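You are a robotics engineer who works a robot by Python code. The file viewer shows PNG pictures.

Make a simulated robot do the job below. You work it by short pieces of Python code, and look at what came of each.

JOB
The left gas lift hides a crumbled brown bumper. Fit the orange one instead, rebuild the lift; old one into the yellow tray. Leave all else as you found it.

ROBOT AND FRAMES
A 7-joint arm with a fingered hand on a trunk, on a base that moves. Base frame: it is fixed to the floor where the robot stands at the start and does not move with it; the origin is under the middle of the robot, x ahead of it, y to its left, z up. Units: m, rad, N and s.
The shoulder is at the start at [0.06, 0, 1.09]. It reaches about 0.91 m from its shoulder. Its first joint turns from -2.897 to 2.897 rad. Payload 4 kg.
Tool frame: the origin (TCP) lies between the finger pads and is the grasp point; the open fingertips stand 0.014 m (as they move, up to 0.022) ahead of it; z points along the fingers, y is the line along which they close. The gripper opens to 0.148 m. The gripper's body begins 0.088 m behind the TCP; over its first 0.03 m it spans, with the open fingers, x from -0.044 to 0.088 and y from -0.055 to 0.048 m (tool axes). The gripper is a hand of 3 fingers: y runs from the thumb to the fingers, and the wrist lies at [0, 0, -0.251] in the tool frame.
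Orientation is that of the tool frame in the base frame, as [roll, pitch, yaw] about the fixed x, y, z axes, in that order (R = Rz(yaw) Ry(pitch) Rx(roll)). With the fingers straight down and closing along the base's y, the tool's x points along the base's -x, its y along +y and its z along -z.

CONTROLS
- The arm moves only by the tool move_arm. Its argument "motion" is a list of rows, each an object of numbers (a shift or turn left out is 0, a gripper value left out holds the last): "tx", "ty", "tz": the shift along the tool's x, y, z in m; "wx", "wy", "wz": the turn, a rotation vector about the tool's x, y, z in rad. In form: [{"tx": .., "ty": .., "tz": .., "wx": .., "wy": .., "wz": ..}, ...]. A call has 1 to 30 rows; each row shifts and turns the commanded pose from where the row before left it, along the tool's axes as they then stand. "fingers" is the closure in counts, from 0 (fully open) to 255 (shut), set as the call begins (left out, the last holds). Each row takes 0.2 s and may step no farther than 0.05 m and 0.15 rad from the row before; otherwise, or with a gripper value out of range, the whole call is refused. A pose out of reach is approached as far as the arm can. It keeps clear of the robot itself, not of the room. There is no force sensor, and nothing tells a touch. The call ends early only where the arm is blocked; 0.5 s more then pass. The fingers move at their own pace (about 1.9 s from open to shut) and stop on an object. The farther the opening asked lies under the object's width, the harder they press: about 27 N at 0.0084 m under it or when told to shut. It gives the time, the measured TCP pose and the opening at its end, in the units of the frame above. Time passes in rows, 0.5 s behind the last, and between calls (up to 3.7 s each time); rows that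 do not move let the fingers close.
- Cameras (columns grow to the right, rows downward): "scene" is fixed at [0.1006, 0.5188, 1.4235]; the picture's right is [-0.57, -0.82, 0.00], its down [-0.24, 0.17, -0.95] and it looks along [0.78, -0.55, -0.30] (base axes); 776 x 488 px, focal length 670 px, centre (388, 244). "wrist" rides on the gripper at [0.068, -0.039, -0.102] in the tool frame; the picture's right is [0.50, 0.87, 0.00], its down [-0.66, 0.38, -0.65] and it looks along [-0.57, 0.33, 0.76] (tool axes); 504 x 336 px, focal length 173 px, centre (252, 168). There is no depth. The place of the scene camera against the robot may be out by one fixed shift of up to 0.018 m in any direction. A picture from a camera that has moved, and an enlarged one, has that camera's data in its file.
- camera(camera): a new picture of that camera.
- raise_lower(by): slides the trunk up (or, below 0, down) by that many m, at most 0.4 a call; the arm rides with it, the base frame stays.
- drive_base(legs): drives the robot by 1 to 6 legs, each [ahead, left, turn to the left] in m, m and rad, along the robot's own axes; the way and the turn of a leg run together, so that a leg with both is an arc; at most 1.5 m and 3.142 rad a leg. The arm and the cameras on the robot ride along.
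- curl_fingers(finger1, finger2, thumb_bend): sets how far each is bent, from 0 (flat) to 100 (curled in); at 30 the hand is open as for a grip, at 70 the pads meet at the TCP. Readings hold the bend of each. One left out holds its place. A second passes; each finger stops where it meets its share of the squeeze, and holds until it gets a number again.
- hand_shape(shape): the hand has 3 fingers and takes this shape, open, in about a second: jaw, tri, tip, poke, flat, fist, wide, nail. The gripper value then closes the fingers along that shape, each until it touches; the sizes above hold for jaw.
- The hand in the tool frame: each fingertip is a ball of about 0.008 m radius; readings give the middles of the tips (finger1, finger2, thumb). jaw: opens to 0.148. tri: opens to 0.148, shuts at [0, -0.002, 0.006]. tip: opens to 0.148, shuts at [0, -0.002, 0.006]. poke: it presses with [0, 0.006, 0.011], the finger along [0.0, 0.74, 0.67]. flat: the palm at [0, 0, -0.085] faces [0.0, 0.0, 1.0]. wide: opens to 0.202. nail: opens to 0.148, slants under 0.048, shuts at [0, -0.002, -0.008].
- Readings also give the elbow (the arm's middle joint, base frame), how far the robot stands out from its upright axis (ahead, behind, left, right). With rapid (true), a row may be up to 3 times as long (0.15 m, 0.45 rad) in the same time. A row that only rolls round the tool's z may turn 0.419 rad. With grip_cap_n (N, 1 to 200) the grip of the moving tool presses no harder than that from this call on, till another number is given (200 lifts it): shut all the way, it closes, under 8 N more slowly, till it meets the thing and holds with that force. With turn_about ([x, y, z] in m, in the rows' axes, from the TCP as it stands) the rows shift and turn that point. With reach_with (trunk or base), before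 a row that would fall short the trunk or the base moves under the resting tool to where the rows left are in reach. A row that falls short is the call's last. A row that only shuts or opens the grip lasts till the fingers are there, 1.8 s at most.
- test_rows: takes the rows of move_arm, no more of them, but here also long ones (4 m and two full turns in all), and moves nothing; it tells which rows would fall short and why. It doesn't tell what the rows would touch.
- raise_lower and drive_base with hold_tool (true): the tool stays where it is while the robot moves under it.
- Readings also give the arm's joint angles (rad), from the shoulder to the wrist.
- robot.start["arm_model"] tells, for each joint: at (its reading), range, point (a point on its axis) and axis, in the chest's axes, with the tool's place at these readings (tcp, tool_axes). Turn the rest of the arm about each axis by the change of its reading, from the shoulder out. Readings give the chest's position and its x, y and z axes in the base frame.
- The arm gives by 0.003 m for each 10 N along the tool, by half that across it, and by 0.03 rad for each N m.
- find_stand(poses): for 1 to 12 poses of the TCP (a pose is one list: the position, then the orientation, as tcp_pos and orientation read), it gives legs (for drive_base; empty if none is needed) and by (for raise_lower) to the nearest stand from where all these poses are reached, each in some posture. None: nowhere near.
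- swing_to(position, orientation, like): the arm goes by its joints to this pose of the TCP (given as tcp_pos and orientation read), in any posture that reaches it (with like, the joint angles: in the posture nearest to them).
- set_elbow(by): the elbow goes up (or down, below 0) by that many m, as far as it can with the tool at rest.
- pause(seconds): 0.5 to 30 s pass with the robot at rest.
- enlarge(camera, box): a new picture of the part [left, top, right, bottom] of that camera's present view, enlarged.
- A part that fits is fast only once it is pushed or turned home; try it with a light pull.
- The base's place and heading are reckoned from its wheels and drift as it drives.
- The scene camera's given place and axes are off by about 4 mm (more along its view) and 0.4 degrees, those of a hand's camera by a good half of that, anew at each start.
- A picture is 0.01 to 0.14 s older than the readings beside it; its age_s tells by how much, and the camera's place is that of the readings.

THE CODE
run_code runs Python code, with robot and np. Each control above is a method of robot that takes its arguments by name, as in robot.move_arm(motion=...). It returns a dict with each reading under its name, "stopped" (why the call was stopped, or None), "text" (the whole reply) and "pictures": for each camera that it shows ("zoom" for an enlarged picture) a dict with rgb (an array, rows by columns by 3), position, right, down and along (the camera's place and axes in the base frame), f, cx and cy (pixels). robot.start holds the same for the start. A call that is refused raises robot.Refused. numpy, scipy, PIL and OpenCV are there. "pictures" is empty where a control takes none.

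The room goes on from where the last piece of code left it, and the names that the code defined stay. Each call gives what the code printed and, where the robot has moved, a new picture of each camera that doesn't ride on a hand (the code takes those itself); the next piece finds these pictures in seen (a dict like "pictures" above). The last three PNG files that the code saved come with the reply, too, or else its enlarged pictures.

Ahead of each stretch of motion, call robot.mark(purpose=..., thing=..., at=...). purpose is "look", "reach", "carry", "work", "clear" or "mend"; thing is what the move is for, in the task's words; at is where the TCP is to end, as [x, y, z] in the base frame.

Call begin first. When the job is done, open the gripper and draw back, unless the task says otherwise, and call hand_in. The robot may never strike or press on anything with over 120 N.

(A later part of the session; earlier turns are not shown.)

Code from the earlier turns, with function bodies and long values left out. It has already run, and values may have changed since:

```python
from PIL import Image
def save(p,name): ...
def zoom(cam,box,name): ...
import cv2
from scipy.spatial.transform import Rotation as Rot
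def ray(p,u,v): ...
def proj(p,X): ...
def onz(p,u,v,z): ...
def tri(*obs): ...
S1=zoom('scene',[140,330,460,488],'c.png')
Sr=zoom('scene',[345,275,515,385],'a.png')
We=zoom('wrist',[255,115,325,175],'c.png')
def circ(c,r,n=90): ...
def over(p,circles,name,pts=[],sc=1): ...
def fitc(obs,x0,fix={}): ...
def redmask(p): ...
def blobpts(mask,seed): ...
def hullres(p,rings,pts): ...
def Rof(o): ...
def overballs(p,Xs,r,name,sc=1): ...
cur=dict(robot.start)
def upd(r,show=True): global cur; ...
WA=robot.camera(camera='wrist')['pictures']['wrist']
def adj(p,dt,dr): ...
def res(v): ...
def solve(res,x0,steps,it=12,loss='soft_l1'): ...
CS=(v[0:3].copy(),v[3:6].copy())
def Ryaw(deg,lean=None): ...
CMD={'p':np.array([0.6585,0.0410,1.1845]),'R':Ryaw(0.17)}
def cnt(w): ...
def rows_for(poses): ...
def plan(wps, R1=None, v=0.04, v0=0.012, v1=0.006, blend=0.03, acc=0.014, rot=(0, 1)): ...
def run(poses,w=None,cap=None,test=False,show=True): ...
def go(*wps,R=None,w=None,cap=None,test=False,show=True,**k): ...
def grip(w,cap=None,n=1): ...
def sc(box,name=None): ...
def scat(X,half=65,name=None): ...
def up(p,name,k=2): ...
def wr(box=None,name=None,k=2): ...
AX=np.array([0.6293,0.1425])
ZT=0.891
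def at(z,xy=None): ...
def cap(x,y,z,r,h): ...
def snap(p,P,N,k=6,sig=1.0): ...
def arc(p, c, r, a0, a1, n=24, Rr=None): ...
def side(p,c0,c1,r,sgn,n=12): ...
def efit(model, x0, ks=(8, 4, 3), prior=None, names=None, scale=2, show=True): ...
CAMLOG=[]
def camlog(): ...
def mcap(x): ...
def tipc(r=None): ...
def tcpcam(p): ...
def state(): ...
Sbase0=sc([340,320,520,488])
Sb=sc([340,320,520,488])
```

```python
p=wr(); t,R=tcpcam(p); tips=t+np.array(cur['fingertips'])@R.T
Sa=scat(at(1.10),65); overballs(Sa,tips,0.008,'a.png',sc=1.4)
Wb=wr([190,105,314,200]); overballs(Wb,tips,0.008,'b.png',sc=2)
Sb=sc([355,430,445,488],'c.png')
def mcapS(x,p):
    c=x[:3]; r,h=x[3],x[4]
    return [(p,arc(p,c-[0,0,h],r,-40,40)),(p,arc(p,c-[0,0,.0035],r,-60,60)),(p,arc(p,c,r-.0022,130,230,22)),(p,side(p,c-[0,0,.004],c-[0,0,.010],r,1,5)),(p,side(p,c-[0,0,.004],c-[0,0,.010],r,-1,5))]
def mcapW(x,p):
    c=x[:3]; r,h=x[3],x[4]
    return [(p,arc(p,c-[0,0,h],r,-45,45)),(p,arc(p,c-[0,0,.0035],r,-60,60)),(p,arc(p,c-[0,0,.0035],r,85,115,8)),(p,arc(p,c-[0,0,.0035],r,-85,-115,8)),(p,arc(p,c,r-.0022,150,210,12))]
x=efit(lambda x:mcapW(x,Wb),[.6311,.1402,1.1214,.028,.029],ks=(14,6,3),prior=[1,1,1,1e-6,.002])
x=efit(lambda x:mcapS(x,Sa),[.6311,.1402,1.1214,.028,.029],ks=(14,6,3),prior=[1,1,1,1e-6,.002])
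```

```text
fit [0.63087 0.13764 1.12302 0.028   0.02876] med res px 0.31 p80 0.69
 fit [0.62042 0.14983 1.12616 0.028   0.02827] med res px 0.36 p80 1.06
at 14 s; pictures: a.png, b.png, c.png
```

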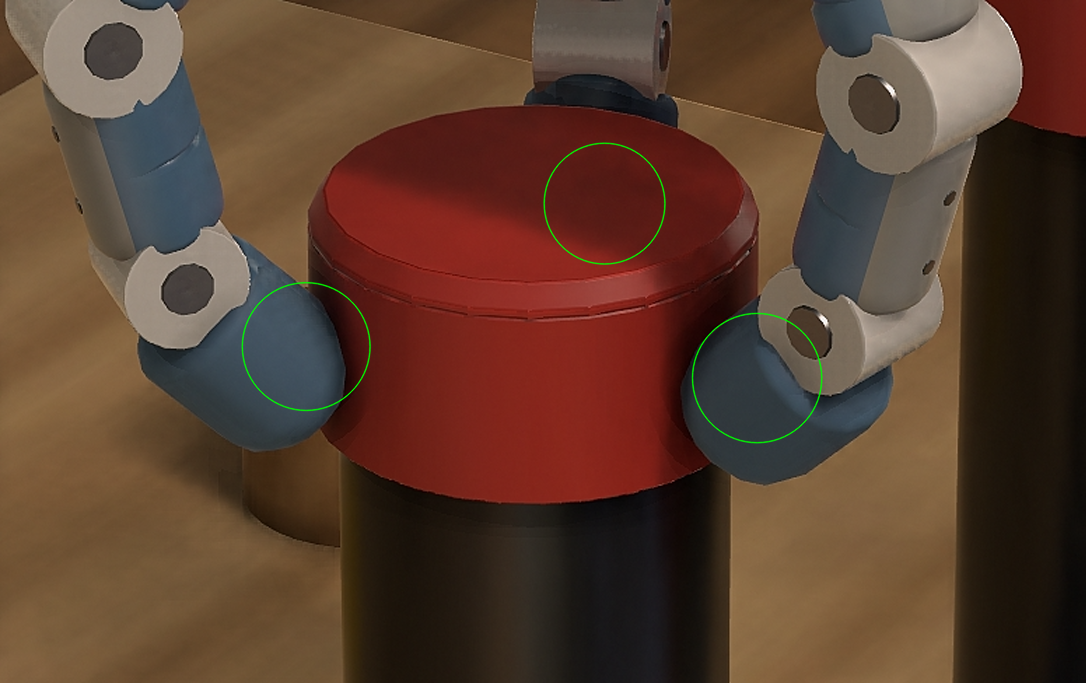

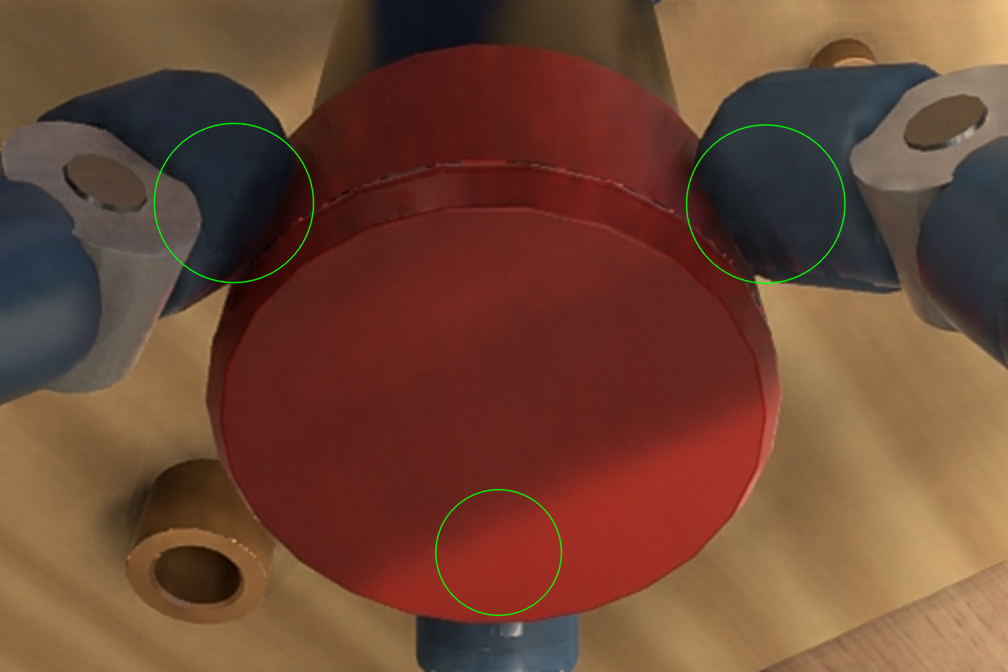

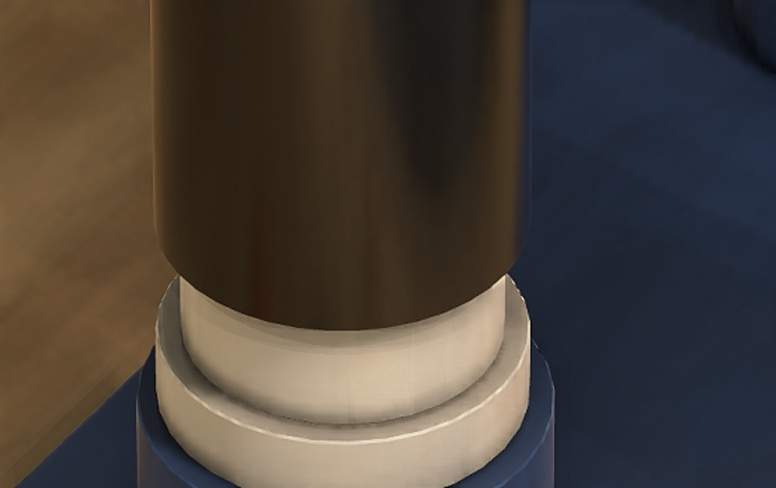

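```python
def rect(name,quad,size,k=1):
    quad=np.array(quad,float); c=quad.mean(0)
    p=robot.enlarge(camera='scene',box=[int(c[0]-65),int(c[1]-41),int(c[0]+65),int(c[1]+41)])['pictures']['zoom']
    q=(quad-[388,244])*p['f']/670.4+[p['cx'],p['cy']]
    H=cv2.getPerspectiveTransform(q.astype(np.float32),np.float32([[0,0],[size[0],0],[size[0],size[1]],[0,size[1]]]))
    im=cv2.warpPerspective(p['rgb'],H,size,flags=cv2.INTER_CUBIC); return np.clip(im*1.5,0,255).astype(np.uint8)
a=rect('',[(173,140),(215,133),(228,194),(189,204)],(560,800)); b=rect('',[(215,133),(254,126),(266,183),(228,194)],(560,800)); c=rect('',[(254,126),(288,120),(301,174),(266,183)],(560,800))
Image.fromarray(np.hstack([a,b,c])).save('a.png')
a=rect('',[(80,230),(140,215),(159,281),(103,301)],(700,800)); b=rect('',[(140,215),(229,194),(245,252),(159,281)],(1000,800))
Image.fromarray(np.hstack([a,b])).save('b.png')
a=rect('',[(100,79),(152,75),(166,141),(118,149)],(560,800)); b=rect('',[(200,72),(240,70),(254,126),(215,133)],(560,800)); c=rect('',[(121,149),(173,140),(189,204),(140,215)],(560,800))
Image.fromarray(np.hstack([a,b,c])).save('c.png')
```

```text
at 14 s; pictures: a.png, b.png, c.png
```

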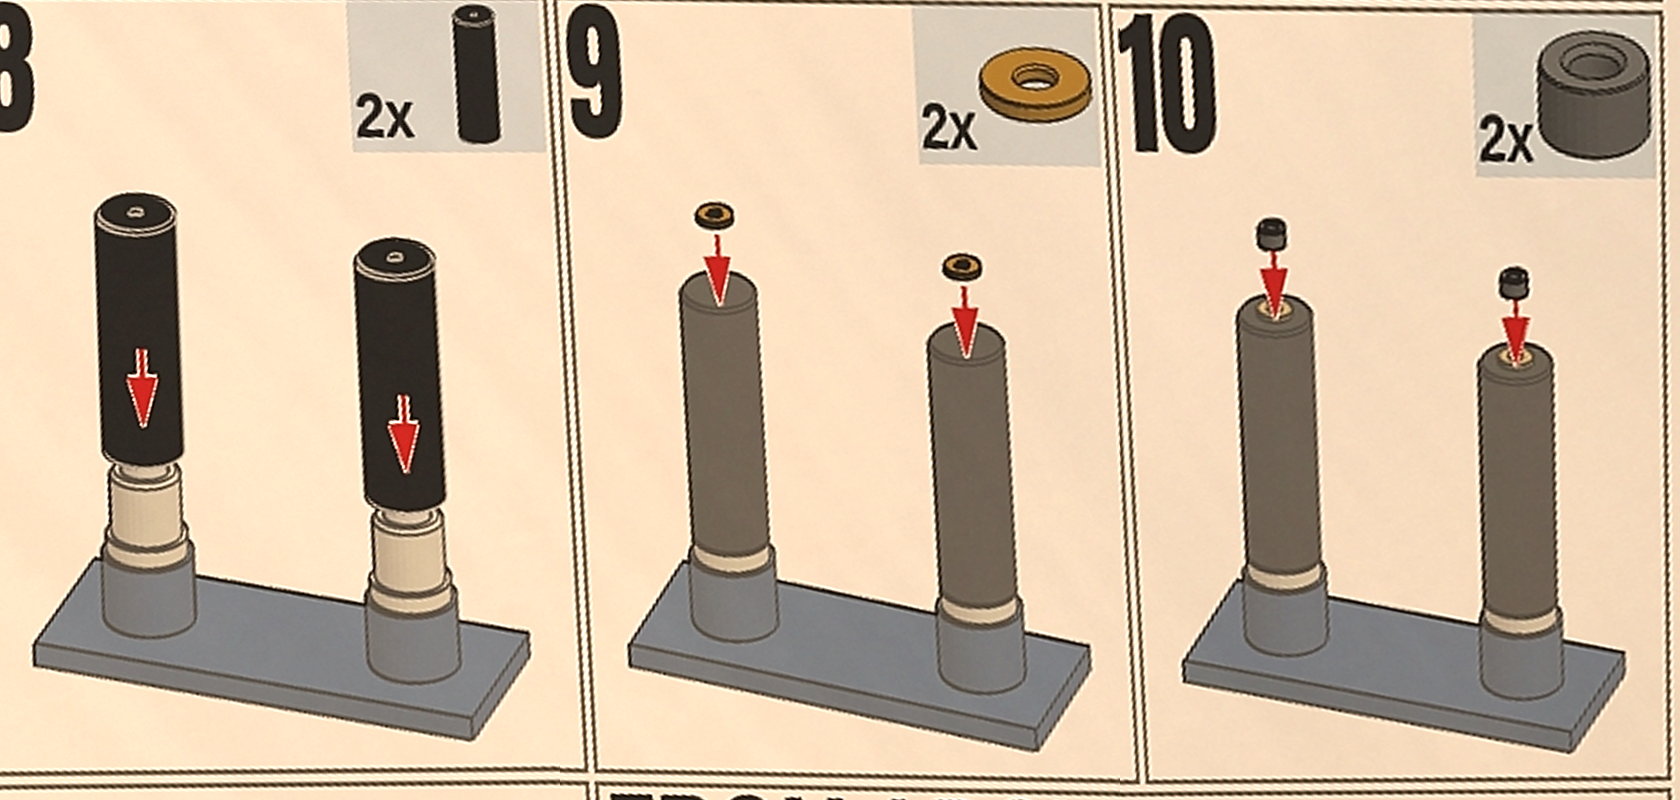

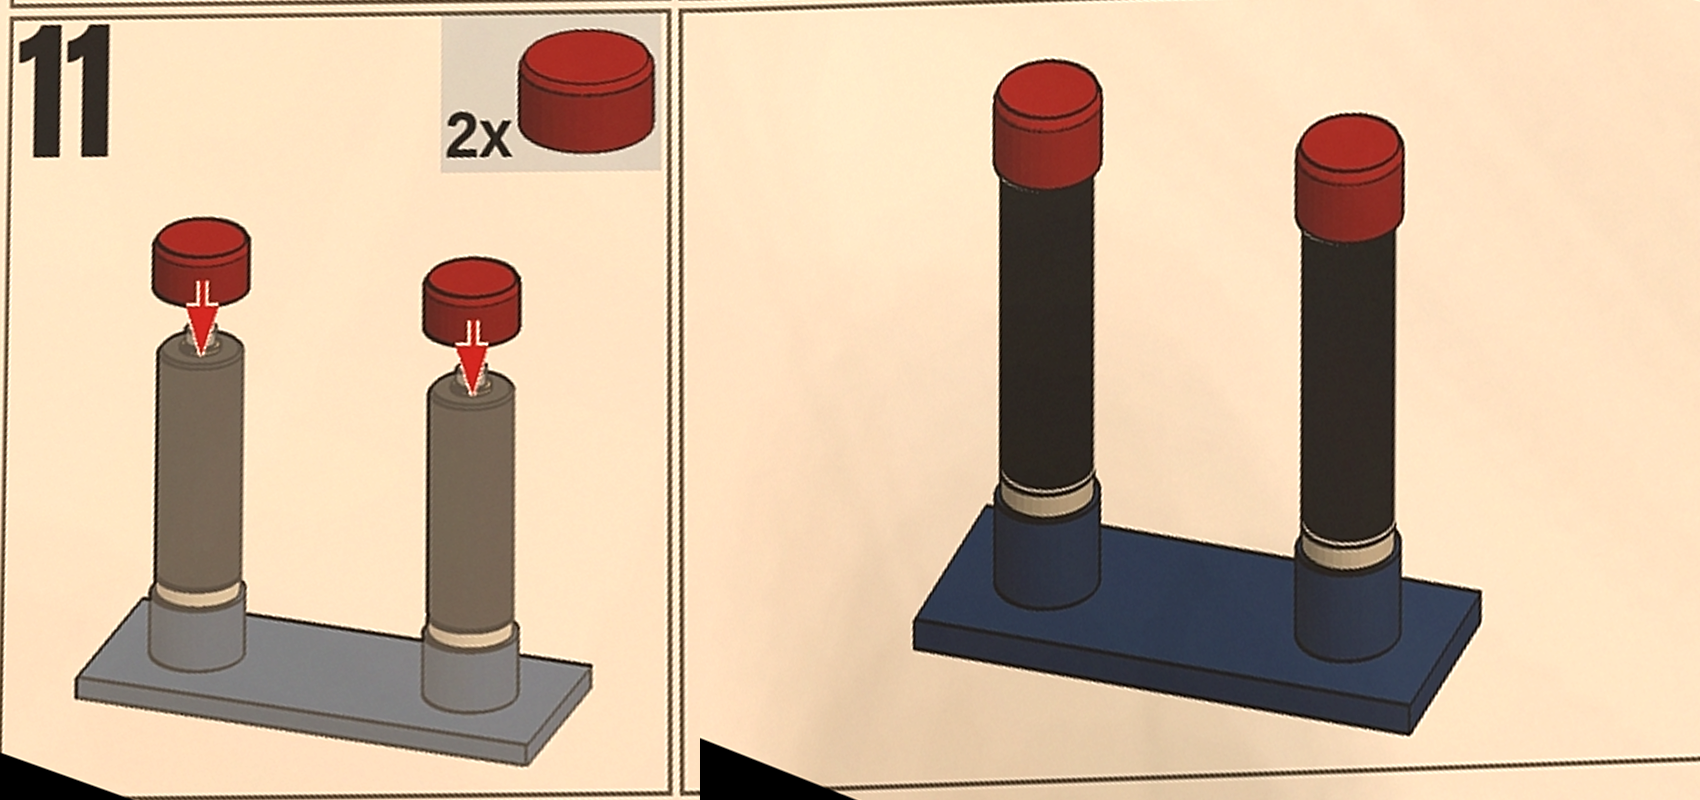

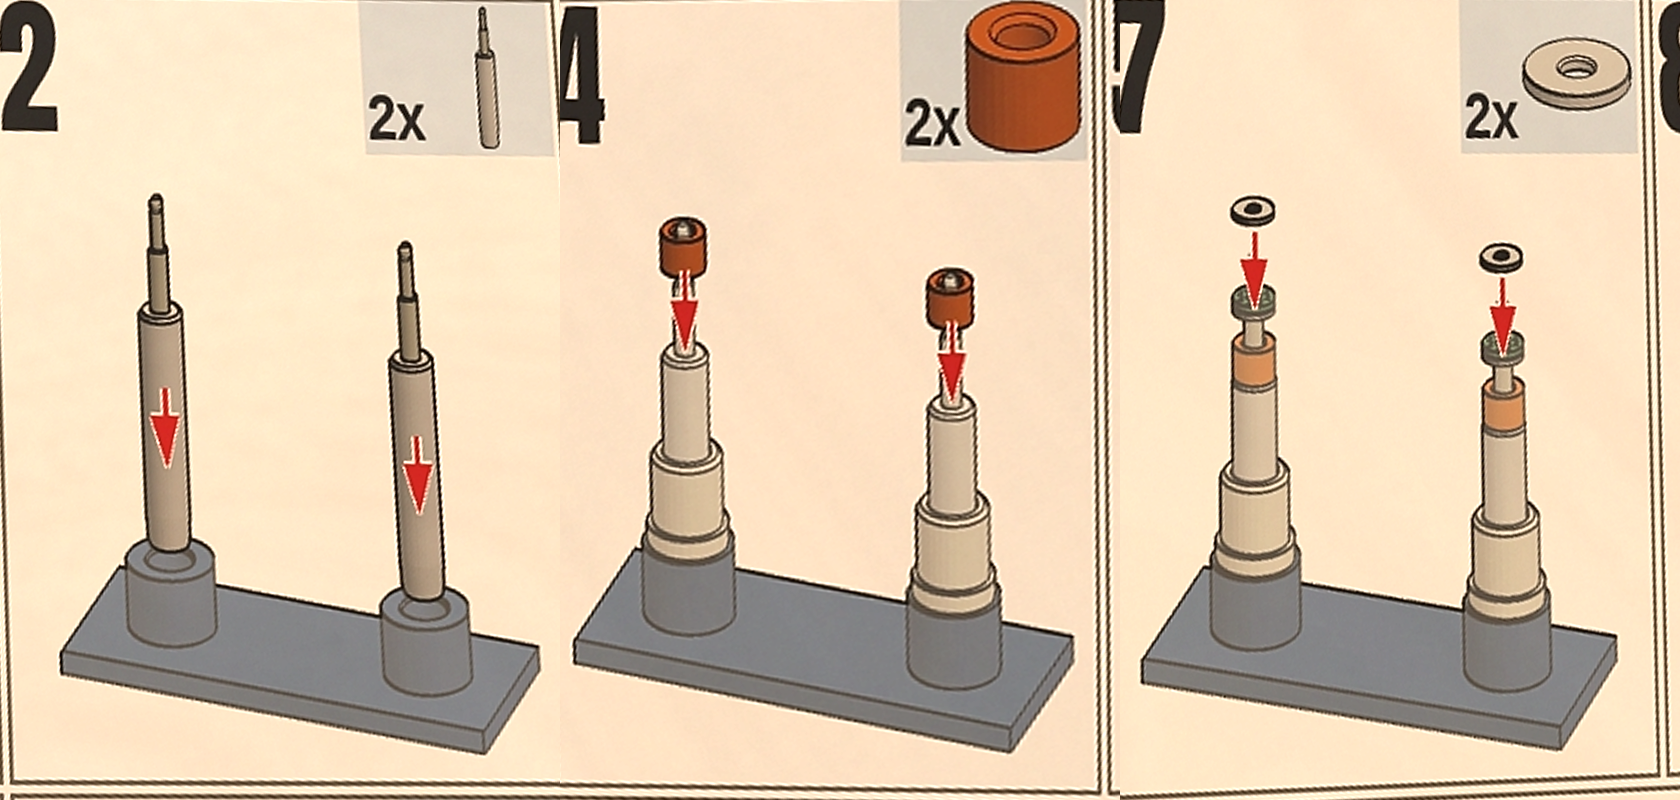

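```python
robot.mark(purpose='mend',thing='red cap of the left gas lift',at=[0.6284,0.1388,1.097])
go([0.6284,0.1388,1.097],v=0.003,v0=0.003,v1=0.003,w=0,cap=6)
state()
Sa=scat(at(1.10),65,'a.png'); Sb=sc([355,430,445,488],'b.png')
x=efit(lambda x:mcapS(x,Sa),[.630,.140,1.110,.0285,.029],ks=(14,6,3),prior=[1,1,1,1e-6,.002]); print('lat',(x[:2]-[.6293,.1425])@[.58,.8147])
Wb=wr([190,105,314,200]);x=efit(lambda x:mcapW(x,Wb),[.630,.139,1.11,.0285,.029],ks=(14,6,3),prior=[1,1,1,1e-6,.002])
x=efit(lambda x:mcapS(x,Sr),[.6293,.1425,1.105,.0285,.029],ks=(14,6,3),prior=[1,1,1,1e-6,.002]) if 0 else efit(lambda x:mcapS(x,adj(Sr,*CS)),[.6293,.1425,1.105,.0285,.029],ks=(14,6,3),prior=[1,1,1,1e-6,.002]); print('lat start',(x[:2]-[.6293,.1425])@[.58,.8147])
```

```text
stop None t 15.2 tcp [0.6295 0.1375 1.0967] ori [ 3.141 -0.006 -2.356] w 0.0503 
 tips [[0.028, 0.0166, 0.0064], [-0.0307, 0.0174, 0.0061], [-0.0002, -0.0327, 0.0052]] bend [57.0, 55.0, 56.0] q [0.307, 0.136, 0.738, 1.805, -0.098, 1.241, -1.897] base [0.2071, 0.0008, 0.004] chest z 1.0896
 meas-cmd mm [ 1.1 -1.3 -0.3] rot mrad [-3.8  4.7  0.2]
 tcp(cam) [0.6292 0.1384 1.0972] -cmd [ 0.8 -0.4  0.2] rot [-5.1  4.1  1.3] | tip centre tool [-1.6  0.8  5.9] r 33.5 world [0.6297 0.1401 1.0913]
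 fit [0.65007 0.12757 1.0997  0.0285  0.03473] med res px 0.73 p80 2.0
lat -0.00011931619806123249
 fit [0.63037 0.13923 1.10842 0.0285  0.02959] med res px 0.23 p80 0.61
 fit [0.62819 0.14342 1.10496 0.0285  0.0286 ] med res px 0.25 p80 0.58
lat start 0.00010631897751536627
at 15 s; pictures: scene, a.png, b.png
```

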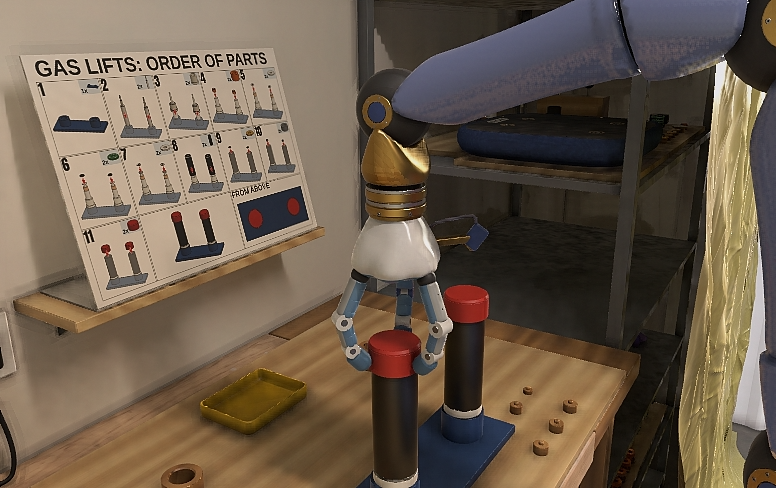

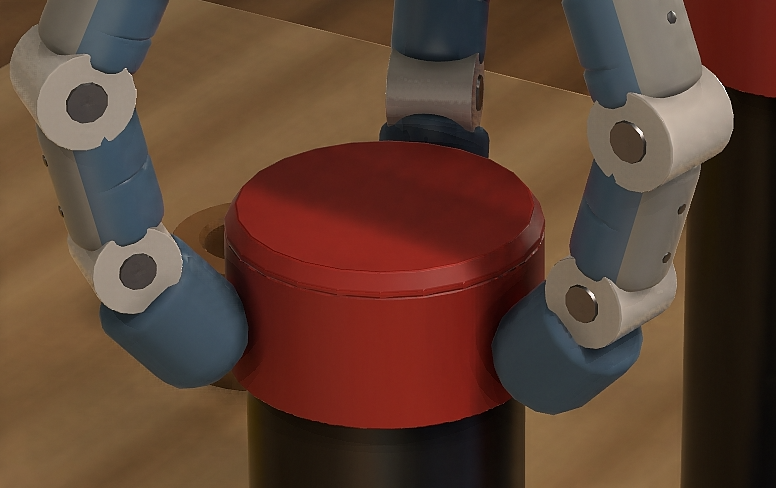

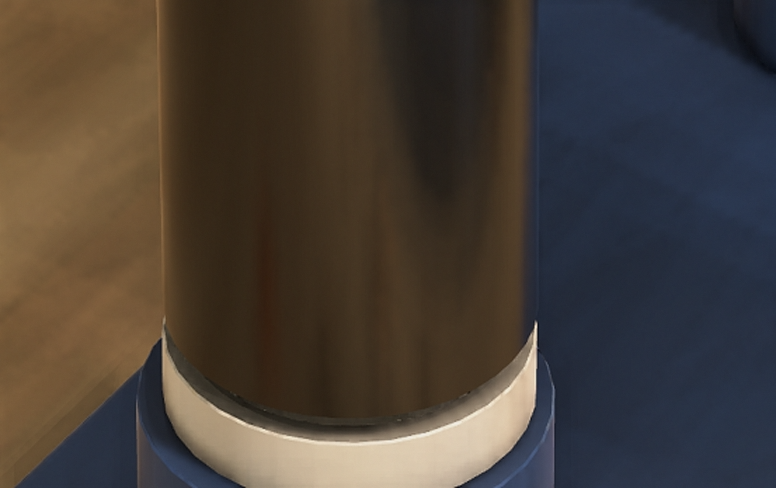

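```python
Sn=sc([340,320,520,488]); S1a=adj(S1,*CS)
def tubefit(p,z0,dz,name):
    def m(x):
        c=np.array([x[0],x[1],x[2]]); cb=np.array([x[3],x[4],x[5]])
        return [(p,arc(p,c-[0,0,.029],.0285,-40,40)),(p,arc(p,c,.0285-.0022,140,220,22)),(p,side(p,c-[0,0,.045],cb+[0,0,.01],x[6],1,16)),(p,side(p,c-[0,0,.045],cb+[0,0,.01],x[6],-1,16)),(p,arc(p,cb,x[6],-60,60))]
    def m2(y):
        a=np.array([.6293,.1425])+y[0]*np.array([.58,.8147]); b=np.array([.6293,.1425])+y[2]*np.array([.58,.8147])
        return m([a[0],a[1],y[1],b[0],b[1],y[3],y[4]])
    y=efit(m2,[0,1.105+dz,0,z0+dz,.0245],ks=(8,4,2),names=[name]); print('  len',y[1]-y[3])
print(onz(S1a,617,478,0.94), [proj(S1a,at(z,AX-0.0245*np.array([.8147,-.58]))) for z in (.94,.945,.95)])
tubefit(S1a,0.9415,0,'a.png'); tubefit(Sbase0,0.9415,0,'b.png'); tubefit(Sn,0.9415,0.0035,'c.png')
def tiltcap(x,p,f):
    c=x[:3]; Rr=Rot.from_rotvec([x[3],x[4],0]).as_matrix(); z=Rr[:,2]; r=.0285
    return [(p,arc(p,c-z*.029,r,-45,45,Rr=Rr)),(p,arc(p,c-z*.0035,r,-60,60,Rr=Rr)),(p,arc(p,c-z*.0035,r,85,115,8,Rr=Rr)),(p,arc(p,c-z*.0035,r,-85,-115,8,Rr=Rr)),(p,arc(p,c,r-.0022,150,210,12,Rr=Rr))]
efit(lambda x:tiltcap(x,Wb,0),[.63037,.13923,1.10842,0,0],ks=(4,3))
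```

```text
[0.61821786 0.15074376 0.94      ] [array([617.47783595, 493.13110203]), array([617.47868888, 483.72810656]), array([617.47954528, 474.28674473])]
 fit [-1.00000e-05  1.10443e+00 -5.40000e-04  9.39580e-01  2.49200e-02] med res px 0.23 p80 0.27
  len 0.16485039658996237
 fit [ 1.00000e-04  1.10453e+00 -4.70000e-04  9.42810e-01  2.48600e-02] med res px 0.25 p80 0.62
  len 0.16172622730682162
 fit [-4.00000e-05  1.10791e+00 -1.25000e-03  9.43980e-01  2.48600e-02] med res px 0.25 p80 0.38
  len 0.16393298018928248
 fit [ 0.63032  0.13902  1.10873 -0.00563  0.00428] med res px 0.26 p80 0.65
at 15 s; pictures: a.png, b.png, c.png
```

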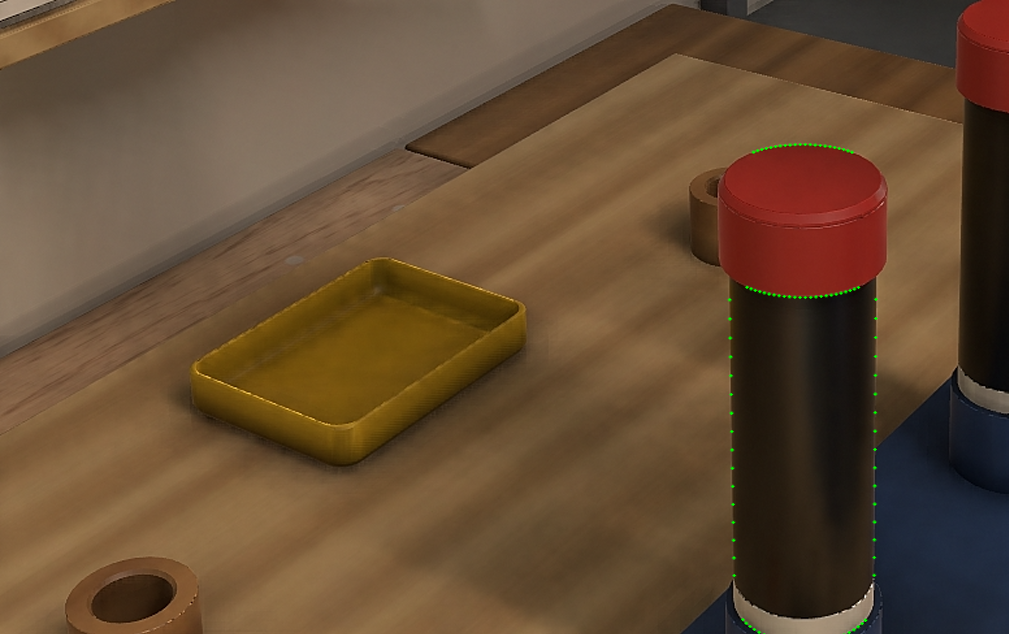

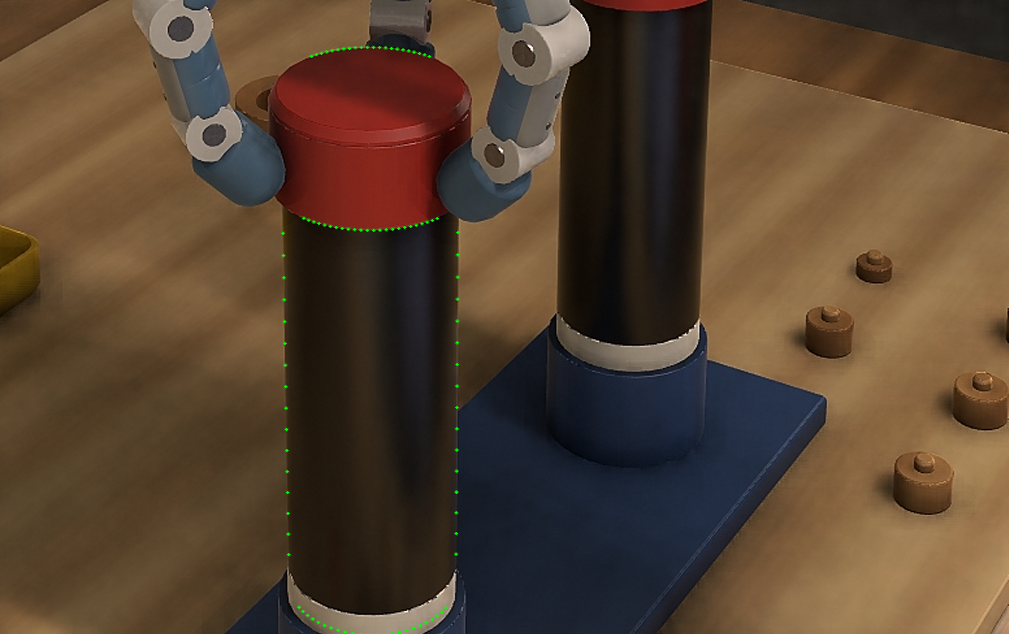

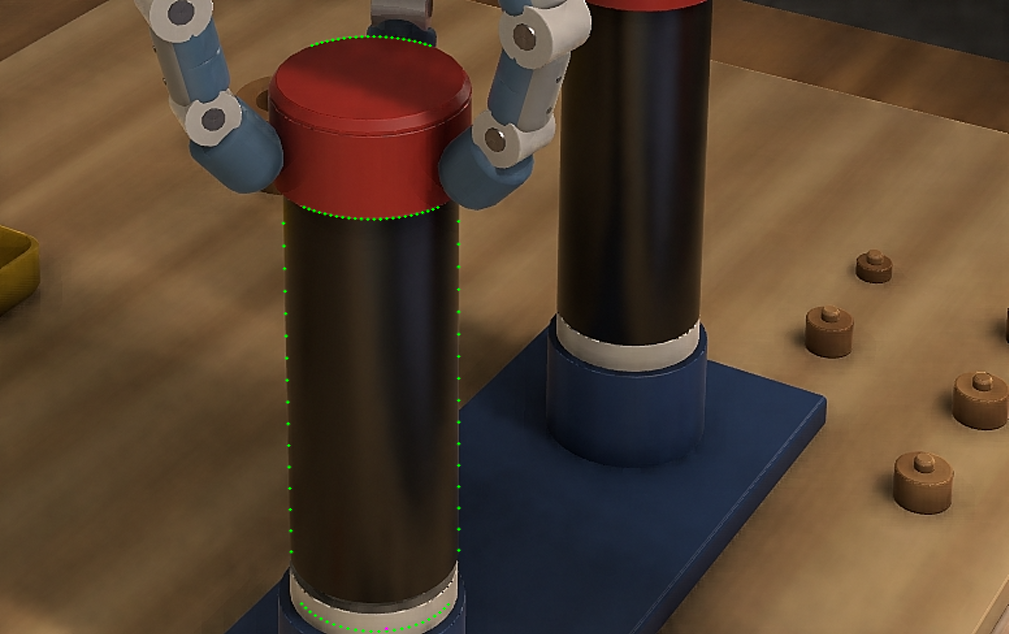

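```python
def capstate(tag='',z=None):
    p=state(); t,R=tcpcam(p); g=t+R@CAPT
    Wb=wr([190,105,314,200]); x=efit(lambda x:tiltcap(x,Wb,0),np.r_[g,0,0],ks=(10,5,3),show=False)
    print(' cap top',x[:3].round(4),'tilt mrad',(x[3:]*1000).round(1),'in tool',(R.T@(x[:3]-t)*1000).round(1))
    return x
t,R=tcpcam(wr()); CAPT=R.T@(np.array([0.63032,0.13902,1.10873])-t); print(CAPT)
robot.mark(purpose='work',thing='red cap of the left gas lift',at=[0.6284,0.1338,1.097])
go([0.6284,0.1338,1.097],v=0.002,v0=0.002,v1=0.002,w=0,cap=25)
capstate()
Sa=scat(at(1.10),65,'a.png'); Sb=sc([355,430,445,488],'b.png')
Sm=sc([340,320,520,488]); Image.fromarray(np.hstack([Sn['rgb'][:,150:680],Sm['rgb'][:,150:680]])).save('c.png')
```

```text
[-0.00116013 -0.00040517 -0.01156078]
stop None t 16.3 tcp [0.6293 0.1333 1.0995] ori [ 3.141 -0.004 -2.356] w 0.0479 
 tips [[0.0227, 0.0134, 0.0045], [-0.0275, 0.0158, 0.005], [0.0004, -0.0286, 0.0037]] bend [60.0, 57.0, 57.0] q [0.319, 0.127, 0.733, 1.808, -0.089, 1.241, -1.915] base [0.2071, 0.0008, 0.004] chest z 1.0897
 meas-cmd mm [ 0.9 -0.5  2.5] rot mrad [-2.4  3.2  0.2]
 tcp(cam) [0.6285 0.133  1.0987] -cmd [ 0.1 -0.8  1.7] rot [-1.5  3.8  2. ] | tip centre tool [-3.1  0.2  4.4] r 29.0 world [0.6306 0.1353 1.0943]
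 cap top [0.6299 0.1344 1.1115] tilt mrad [-10.9  -3.4] in tool [ -1.9   0.  -12.9]
at 16 s; pictures: scene, a.png, b.png, c.png
```

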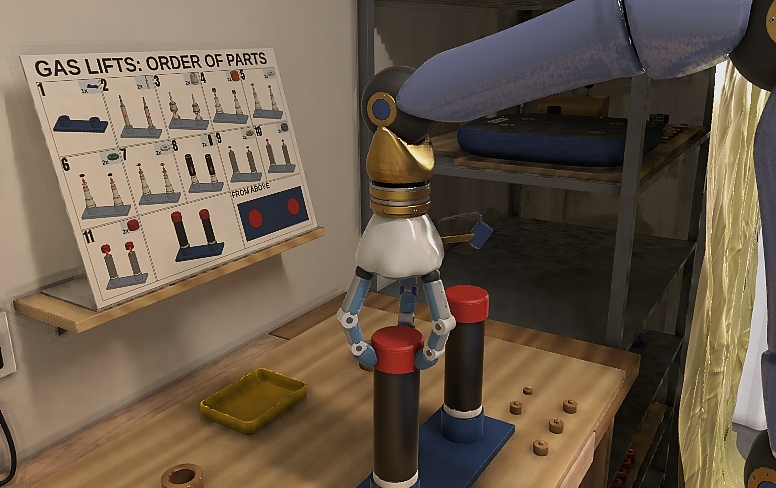

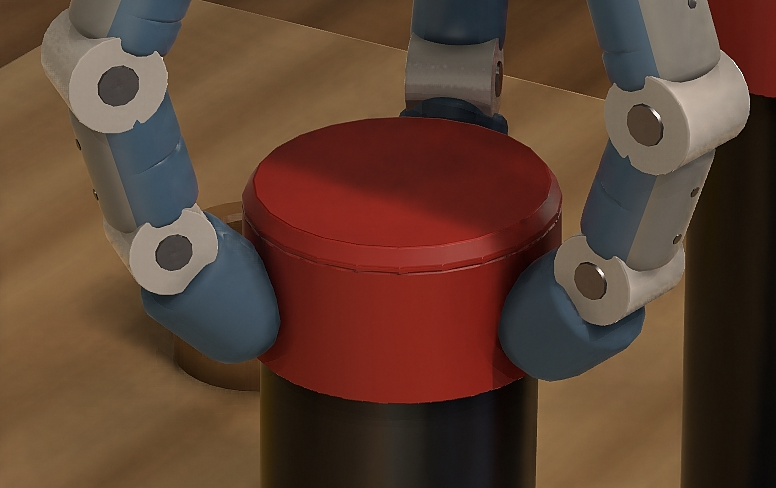

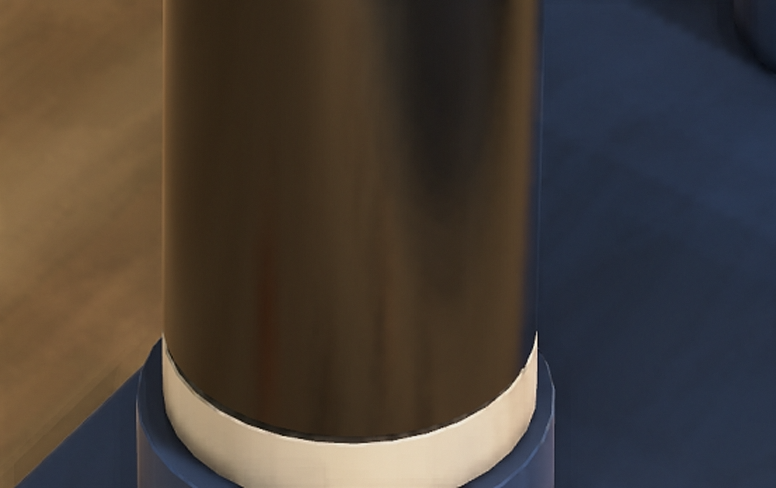

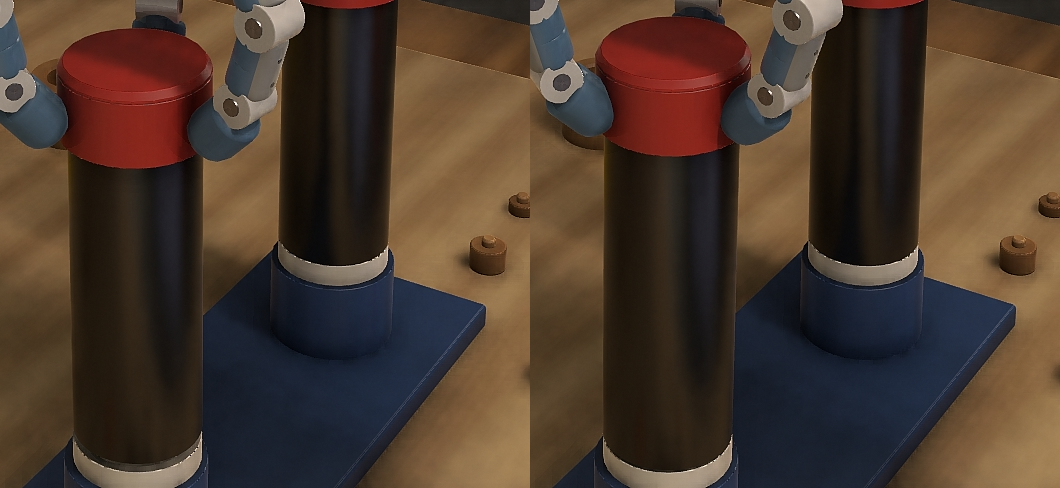

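```python
robot.mark(purpose='work',thing='red cap of the left gas lift',at=[0.6284,0.137,1.109])
go([0.6284,0.137,1.109],v=0.004,v0=0.003,v1=0.003)
capstate()
Sa=scat(at(1.10),65,'a.png')
Sm=sc([340,320,520,488]); Image.fromarray(np.hstack([Sn['rgb'][:,150:680],Sm['rgb'][:,150:680]])).save('c.png')
```

```text
stop None t 17.6 tcp [0.6291 0.1372 1.1075] ori [ 3.141 -0.006 -2.356] w 0.0473 
 tips [[0.0246, 0.0133, 0.0056], [-0.0275, 0.0158, 0.005], [0.0005, -0.0284, 0.0048]] bend [60.0, 57.0, 57.0] q [0.314, 0.124, 0.735, 1.778, -0.087, 1.274, -1.911] base [0.2071, 0.0008, 0.004] chest z 1.0896
 meas-cmd mm [ 0.7  0.2 -1.5] rot mrad [-3.8  4.7  0.2]
 tcp(cam) [0.629  0.137  1.1086] -cmd [ 0.6 -0.  -0.4] rot [-3.5  2.5 -0.2] | tip centre tool [-2.1  0.9  5.1] r 29.4 world [0.6298 0.1391 1.1035]
 cap top [0.6303 0.138  1.1215] tilt mrad [-9.6 -2.8] in tool [ -1.6  -0.2 -12.9]
at 18 s; pictures: scene, a.png, c.png
```

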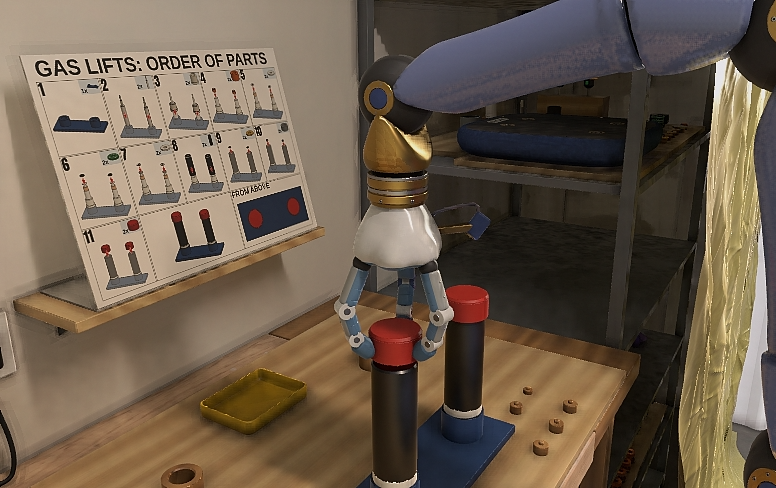

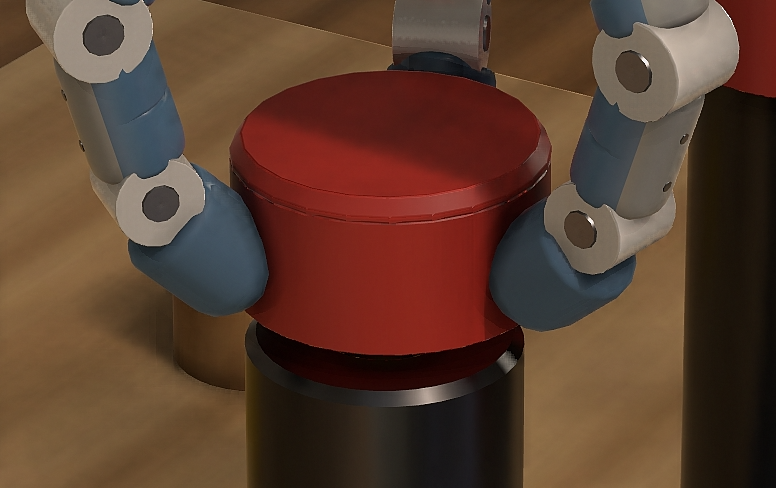

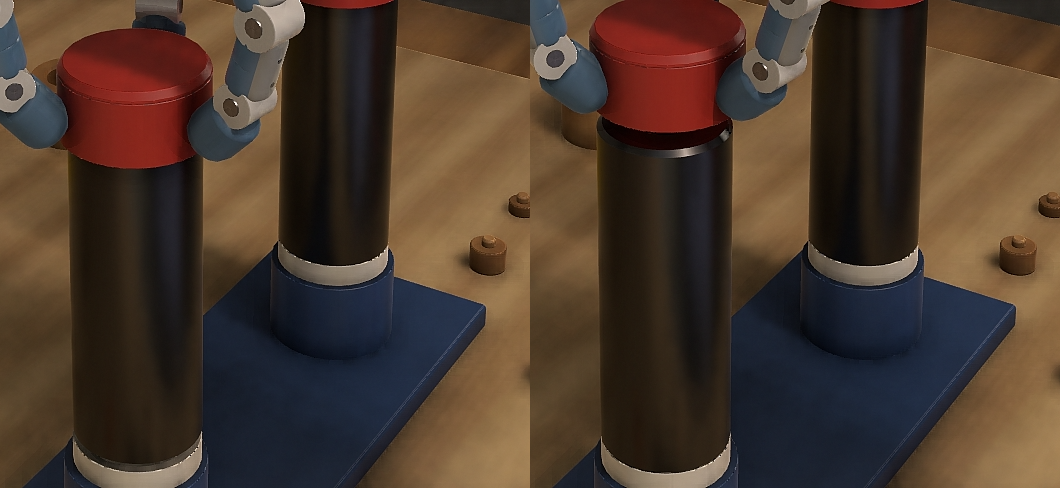

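```python
print('board left edge',[onz(WA,u/2,v_/2,ZT).round(3) for u,v_ in [(995,42),(860,215),(720,340),(690,340),(655,418)]])
print('orange',onz(adj(We,np.array([-0.0025,0.0036,-0.0003]),np.array([-0.0029,0.0002,-0.0004])),246,298,ZT+.022).round(4))
CAPP=np.array([0.665,0.365])
print(go(at(1.155,CMD['p']),at(1.15,CAPP+[0,-.06]),at(1.03,CAPP),at(0.912,CAPP),test=True,blend=[.018,.06,.04]))
```

```text
board left edge [array([0.379, 0.377, 0.891]), array([0.519, 0.442, 0.891]), array([0.73 , 0.467, 0.891]), array([0.753, 0.427, 0.891]), array([0.924, 0.53 , 0.891])]
orange [0.6104 0.2566 0.913 ]
every row is in reach
fingertips at the last pose, as now bent (base frame): [[0.64, 0.358, 0.907], [0.675, 0.396, 0.907], [0.687, 0.345, 0.907]]
at 18 s; pictures: scene
```

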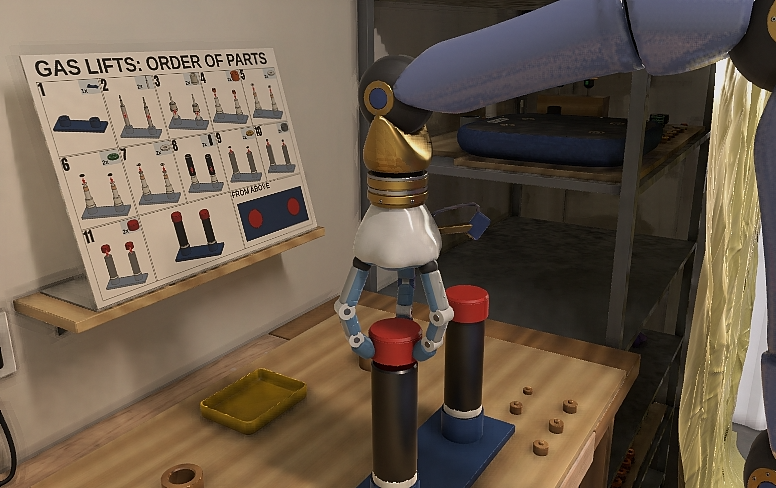

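```python
robot.mark(purpose='carry',thing='red cap',at=list(at(0.908,CAPP)))
go(at(1.158,CMD['p']),at(1.15,CAPP+[0,-.06]),at(1.03,CAPP),at(0.908,CAPP),blend=[.018,.06,.04],v1=0.003)
x=capstate()
Wp=wr(None,'a.png'); Sa=scat(at(1.09),65,'b.png'); Sb=scat(at(0.95,CAPP),110,'c.png')
```

```text
stop None t 21.0 tcp [0.6657 0.3655 0.9088] ori [ 3.141 -0.006 -2.356] w 0.0471 
 tips [[0.0225, 0.0139, 0.0048], [-0.0275, 0.0158, 0.005], [0.0005, -0.0284, 0.0048]] bend [60.0, 57.0, 57.0] q [-0.332, 0.843, 0.656, 1.431, -0.55, 1.058, -1.255] base [0.2071, 0.0008, 0.004] chest z 1.0892
 meas-cmd mm [0.7 0.5 0.8] rot mrad [-3.8  4.7  0.2]
 tcp(cam) [0.6656 0.3656 0.9098] -cmd [0.6 0.6 1.8] rot [-4.1  4.8  0.5] | tip centre tool [-3.1  0.3  4.9] r 28.9 world [0.6675 0.368  0.9049]
 cap top [0.6672 0.3668 0.9226] tilt mrad [ -0.  -13.7] in tool [ -1.9  -0.3 -12.8]
at 21 s; pictures: scene, a.png, b.png, c.png
```

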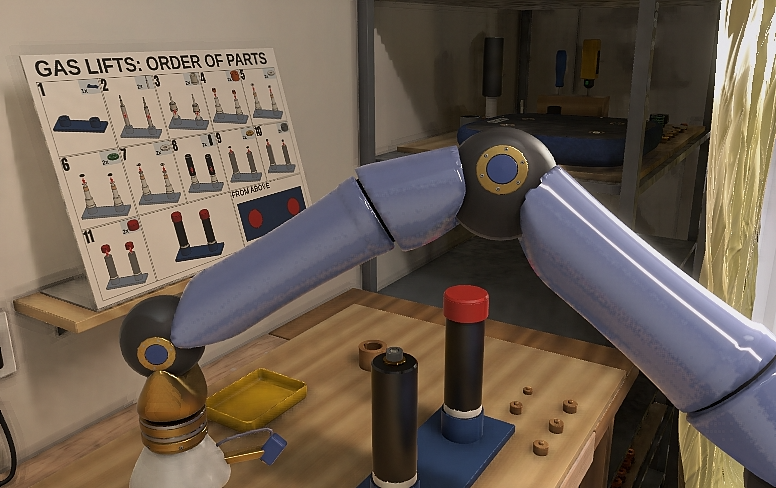

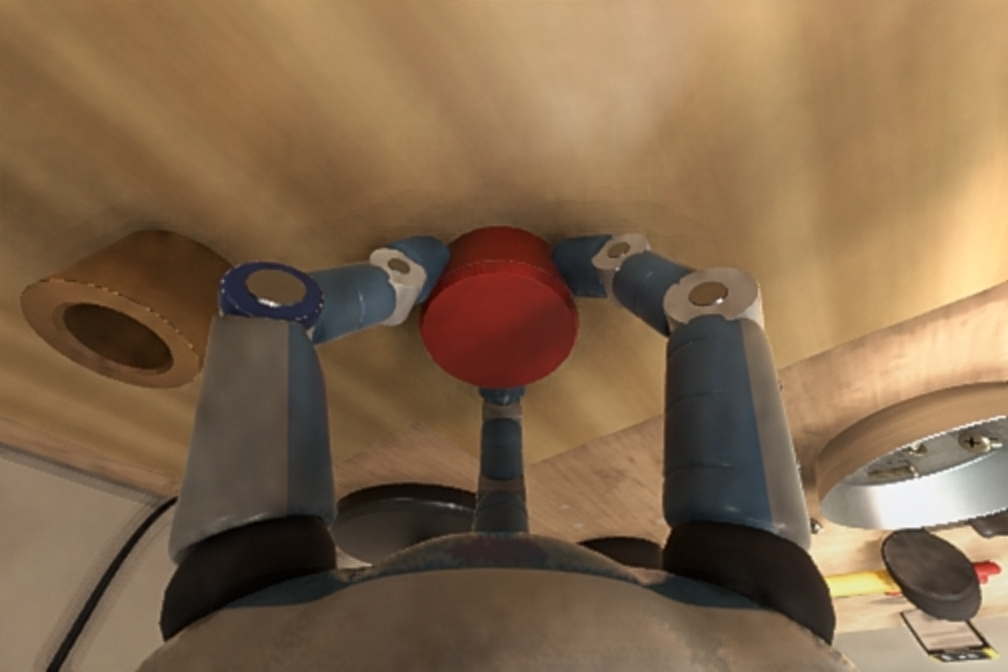

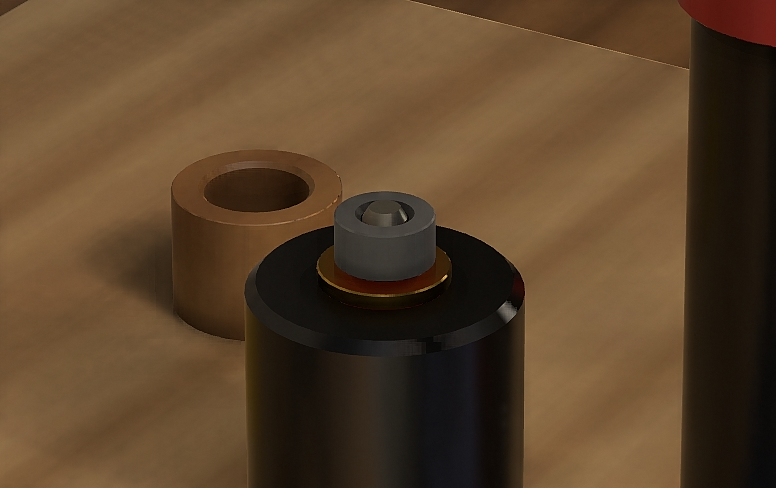

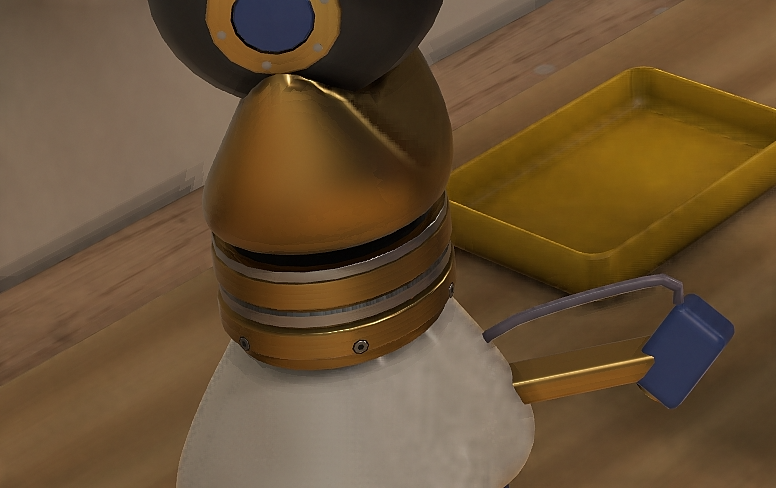

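```python
Stop0=scat(at(1.092),65)
def crop(p,X,hw,k,name=None,gain=1.0,hh=None):
    u,v_=proj(p,X); hh=hw if hh is None else hh
    H,W=p['rgb'].shape[:2]; u0=int(np.clip(u-hw,0,W-2*hw)); v0=int(np.clip(v_-hh,0,H-2*hh))
    q=dict(p); q.pop('_g',None); im=cv2.resize(p['rgb'][v0:v0+2*hh,u0:u0+2*hw],None,fx=k,fy=k,interpolation=cv2.INTER_CUBIC)
    if gain!=1: im=(255*(im/255.)**(1/gain)).astype(np.uint8)
    q['rgb']=im; q['f']=p['f']*k; q['cx']=(p['cx']-u0)*k; q['cy']=(p['cy']-v0)*k
    if name: save(q,name)
    return q
q=crop(Stop0,at(1.09),150,4,'a.png',gain=1.6,hh=105)
LAT=np.array([.58,.8147]); 
def mt(y,p=Stop0):
    a=AX+y[0]*LAT; return [(p,arc(p,at(y[1],a),y[2],-70,70)),(p,arc(p,at(y[1],a),y[2],110,250))]
print('collar top');efit(mt,[0,1.099,.009],ks=(6,3))
def mt2(y,p=Stop0):
    a=AX+y[0]*LAT; return [(p,arc(p,at(y[1],a),y[2],-100,100))]
print('washer top');efit(mt2,[0,1.0885,.012],ks=(6,3))
print('tube top');efit(lambda y:[(Stop0,arc(Stop0,at(y[1],AX+y[0]*LAT),y[2],120,150,8)),(Stop0,arc(Stop0,at(y[1],AX+y[0]*LAT),y[2],-150,-120,8)),(Stop0,arc(Stop0,at(y[1],AX+y[0]*LAT),y[2],-60,60))],[0,1.085,.023],ks=(6,3))
for z in(1.085,1.088,1.091,1.094,1.097,1.10): print(z,proj(q,at(z)).round(0),proj(q,at(z,AX-.009*np.array([.8147,-.58]))).round(0),proj(q,at(z,AX-.012*np.array([.8147,-.58]))).round(0))
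```

```text
collar top
 fit [-6.40000e-04  1.09864e+00  9.70000e-03] med res px 0.83 p80 1.73
washer top
 fit [-5.40000e-04  1.08867e+00  1.13300e-02] med res px 0.59 p80 2.05
tube top
 fit [7.00000e-05 1.08441e+00 2.14500e-02] med res px 0.57 p80 1.3
1.085 [603. 523.] [603. 618.] [603. 650.]
1.088 [603. 462.] [603. 556.] [603. 588.]
1.091 [603. 402.] [603. 495.] [603. 526.]
1.094 [603. 340.] [603. 433.] [603. 464.]
1.097 [603. 279.] [603. 371.] [603. 402.]
1.1 [603. 218.] [603. 309.] [603. 340.]
at 21 s; pictures: a.png
```

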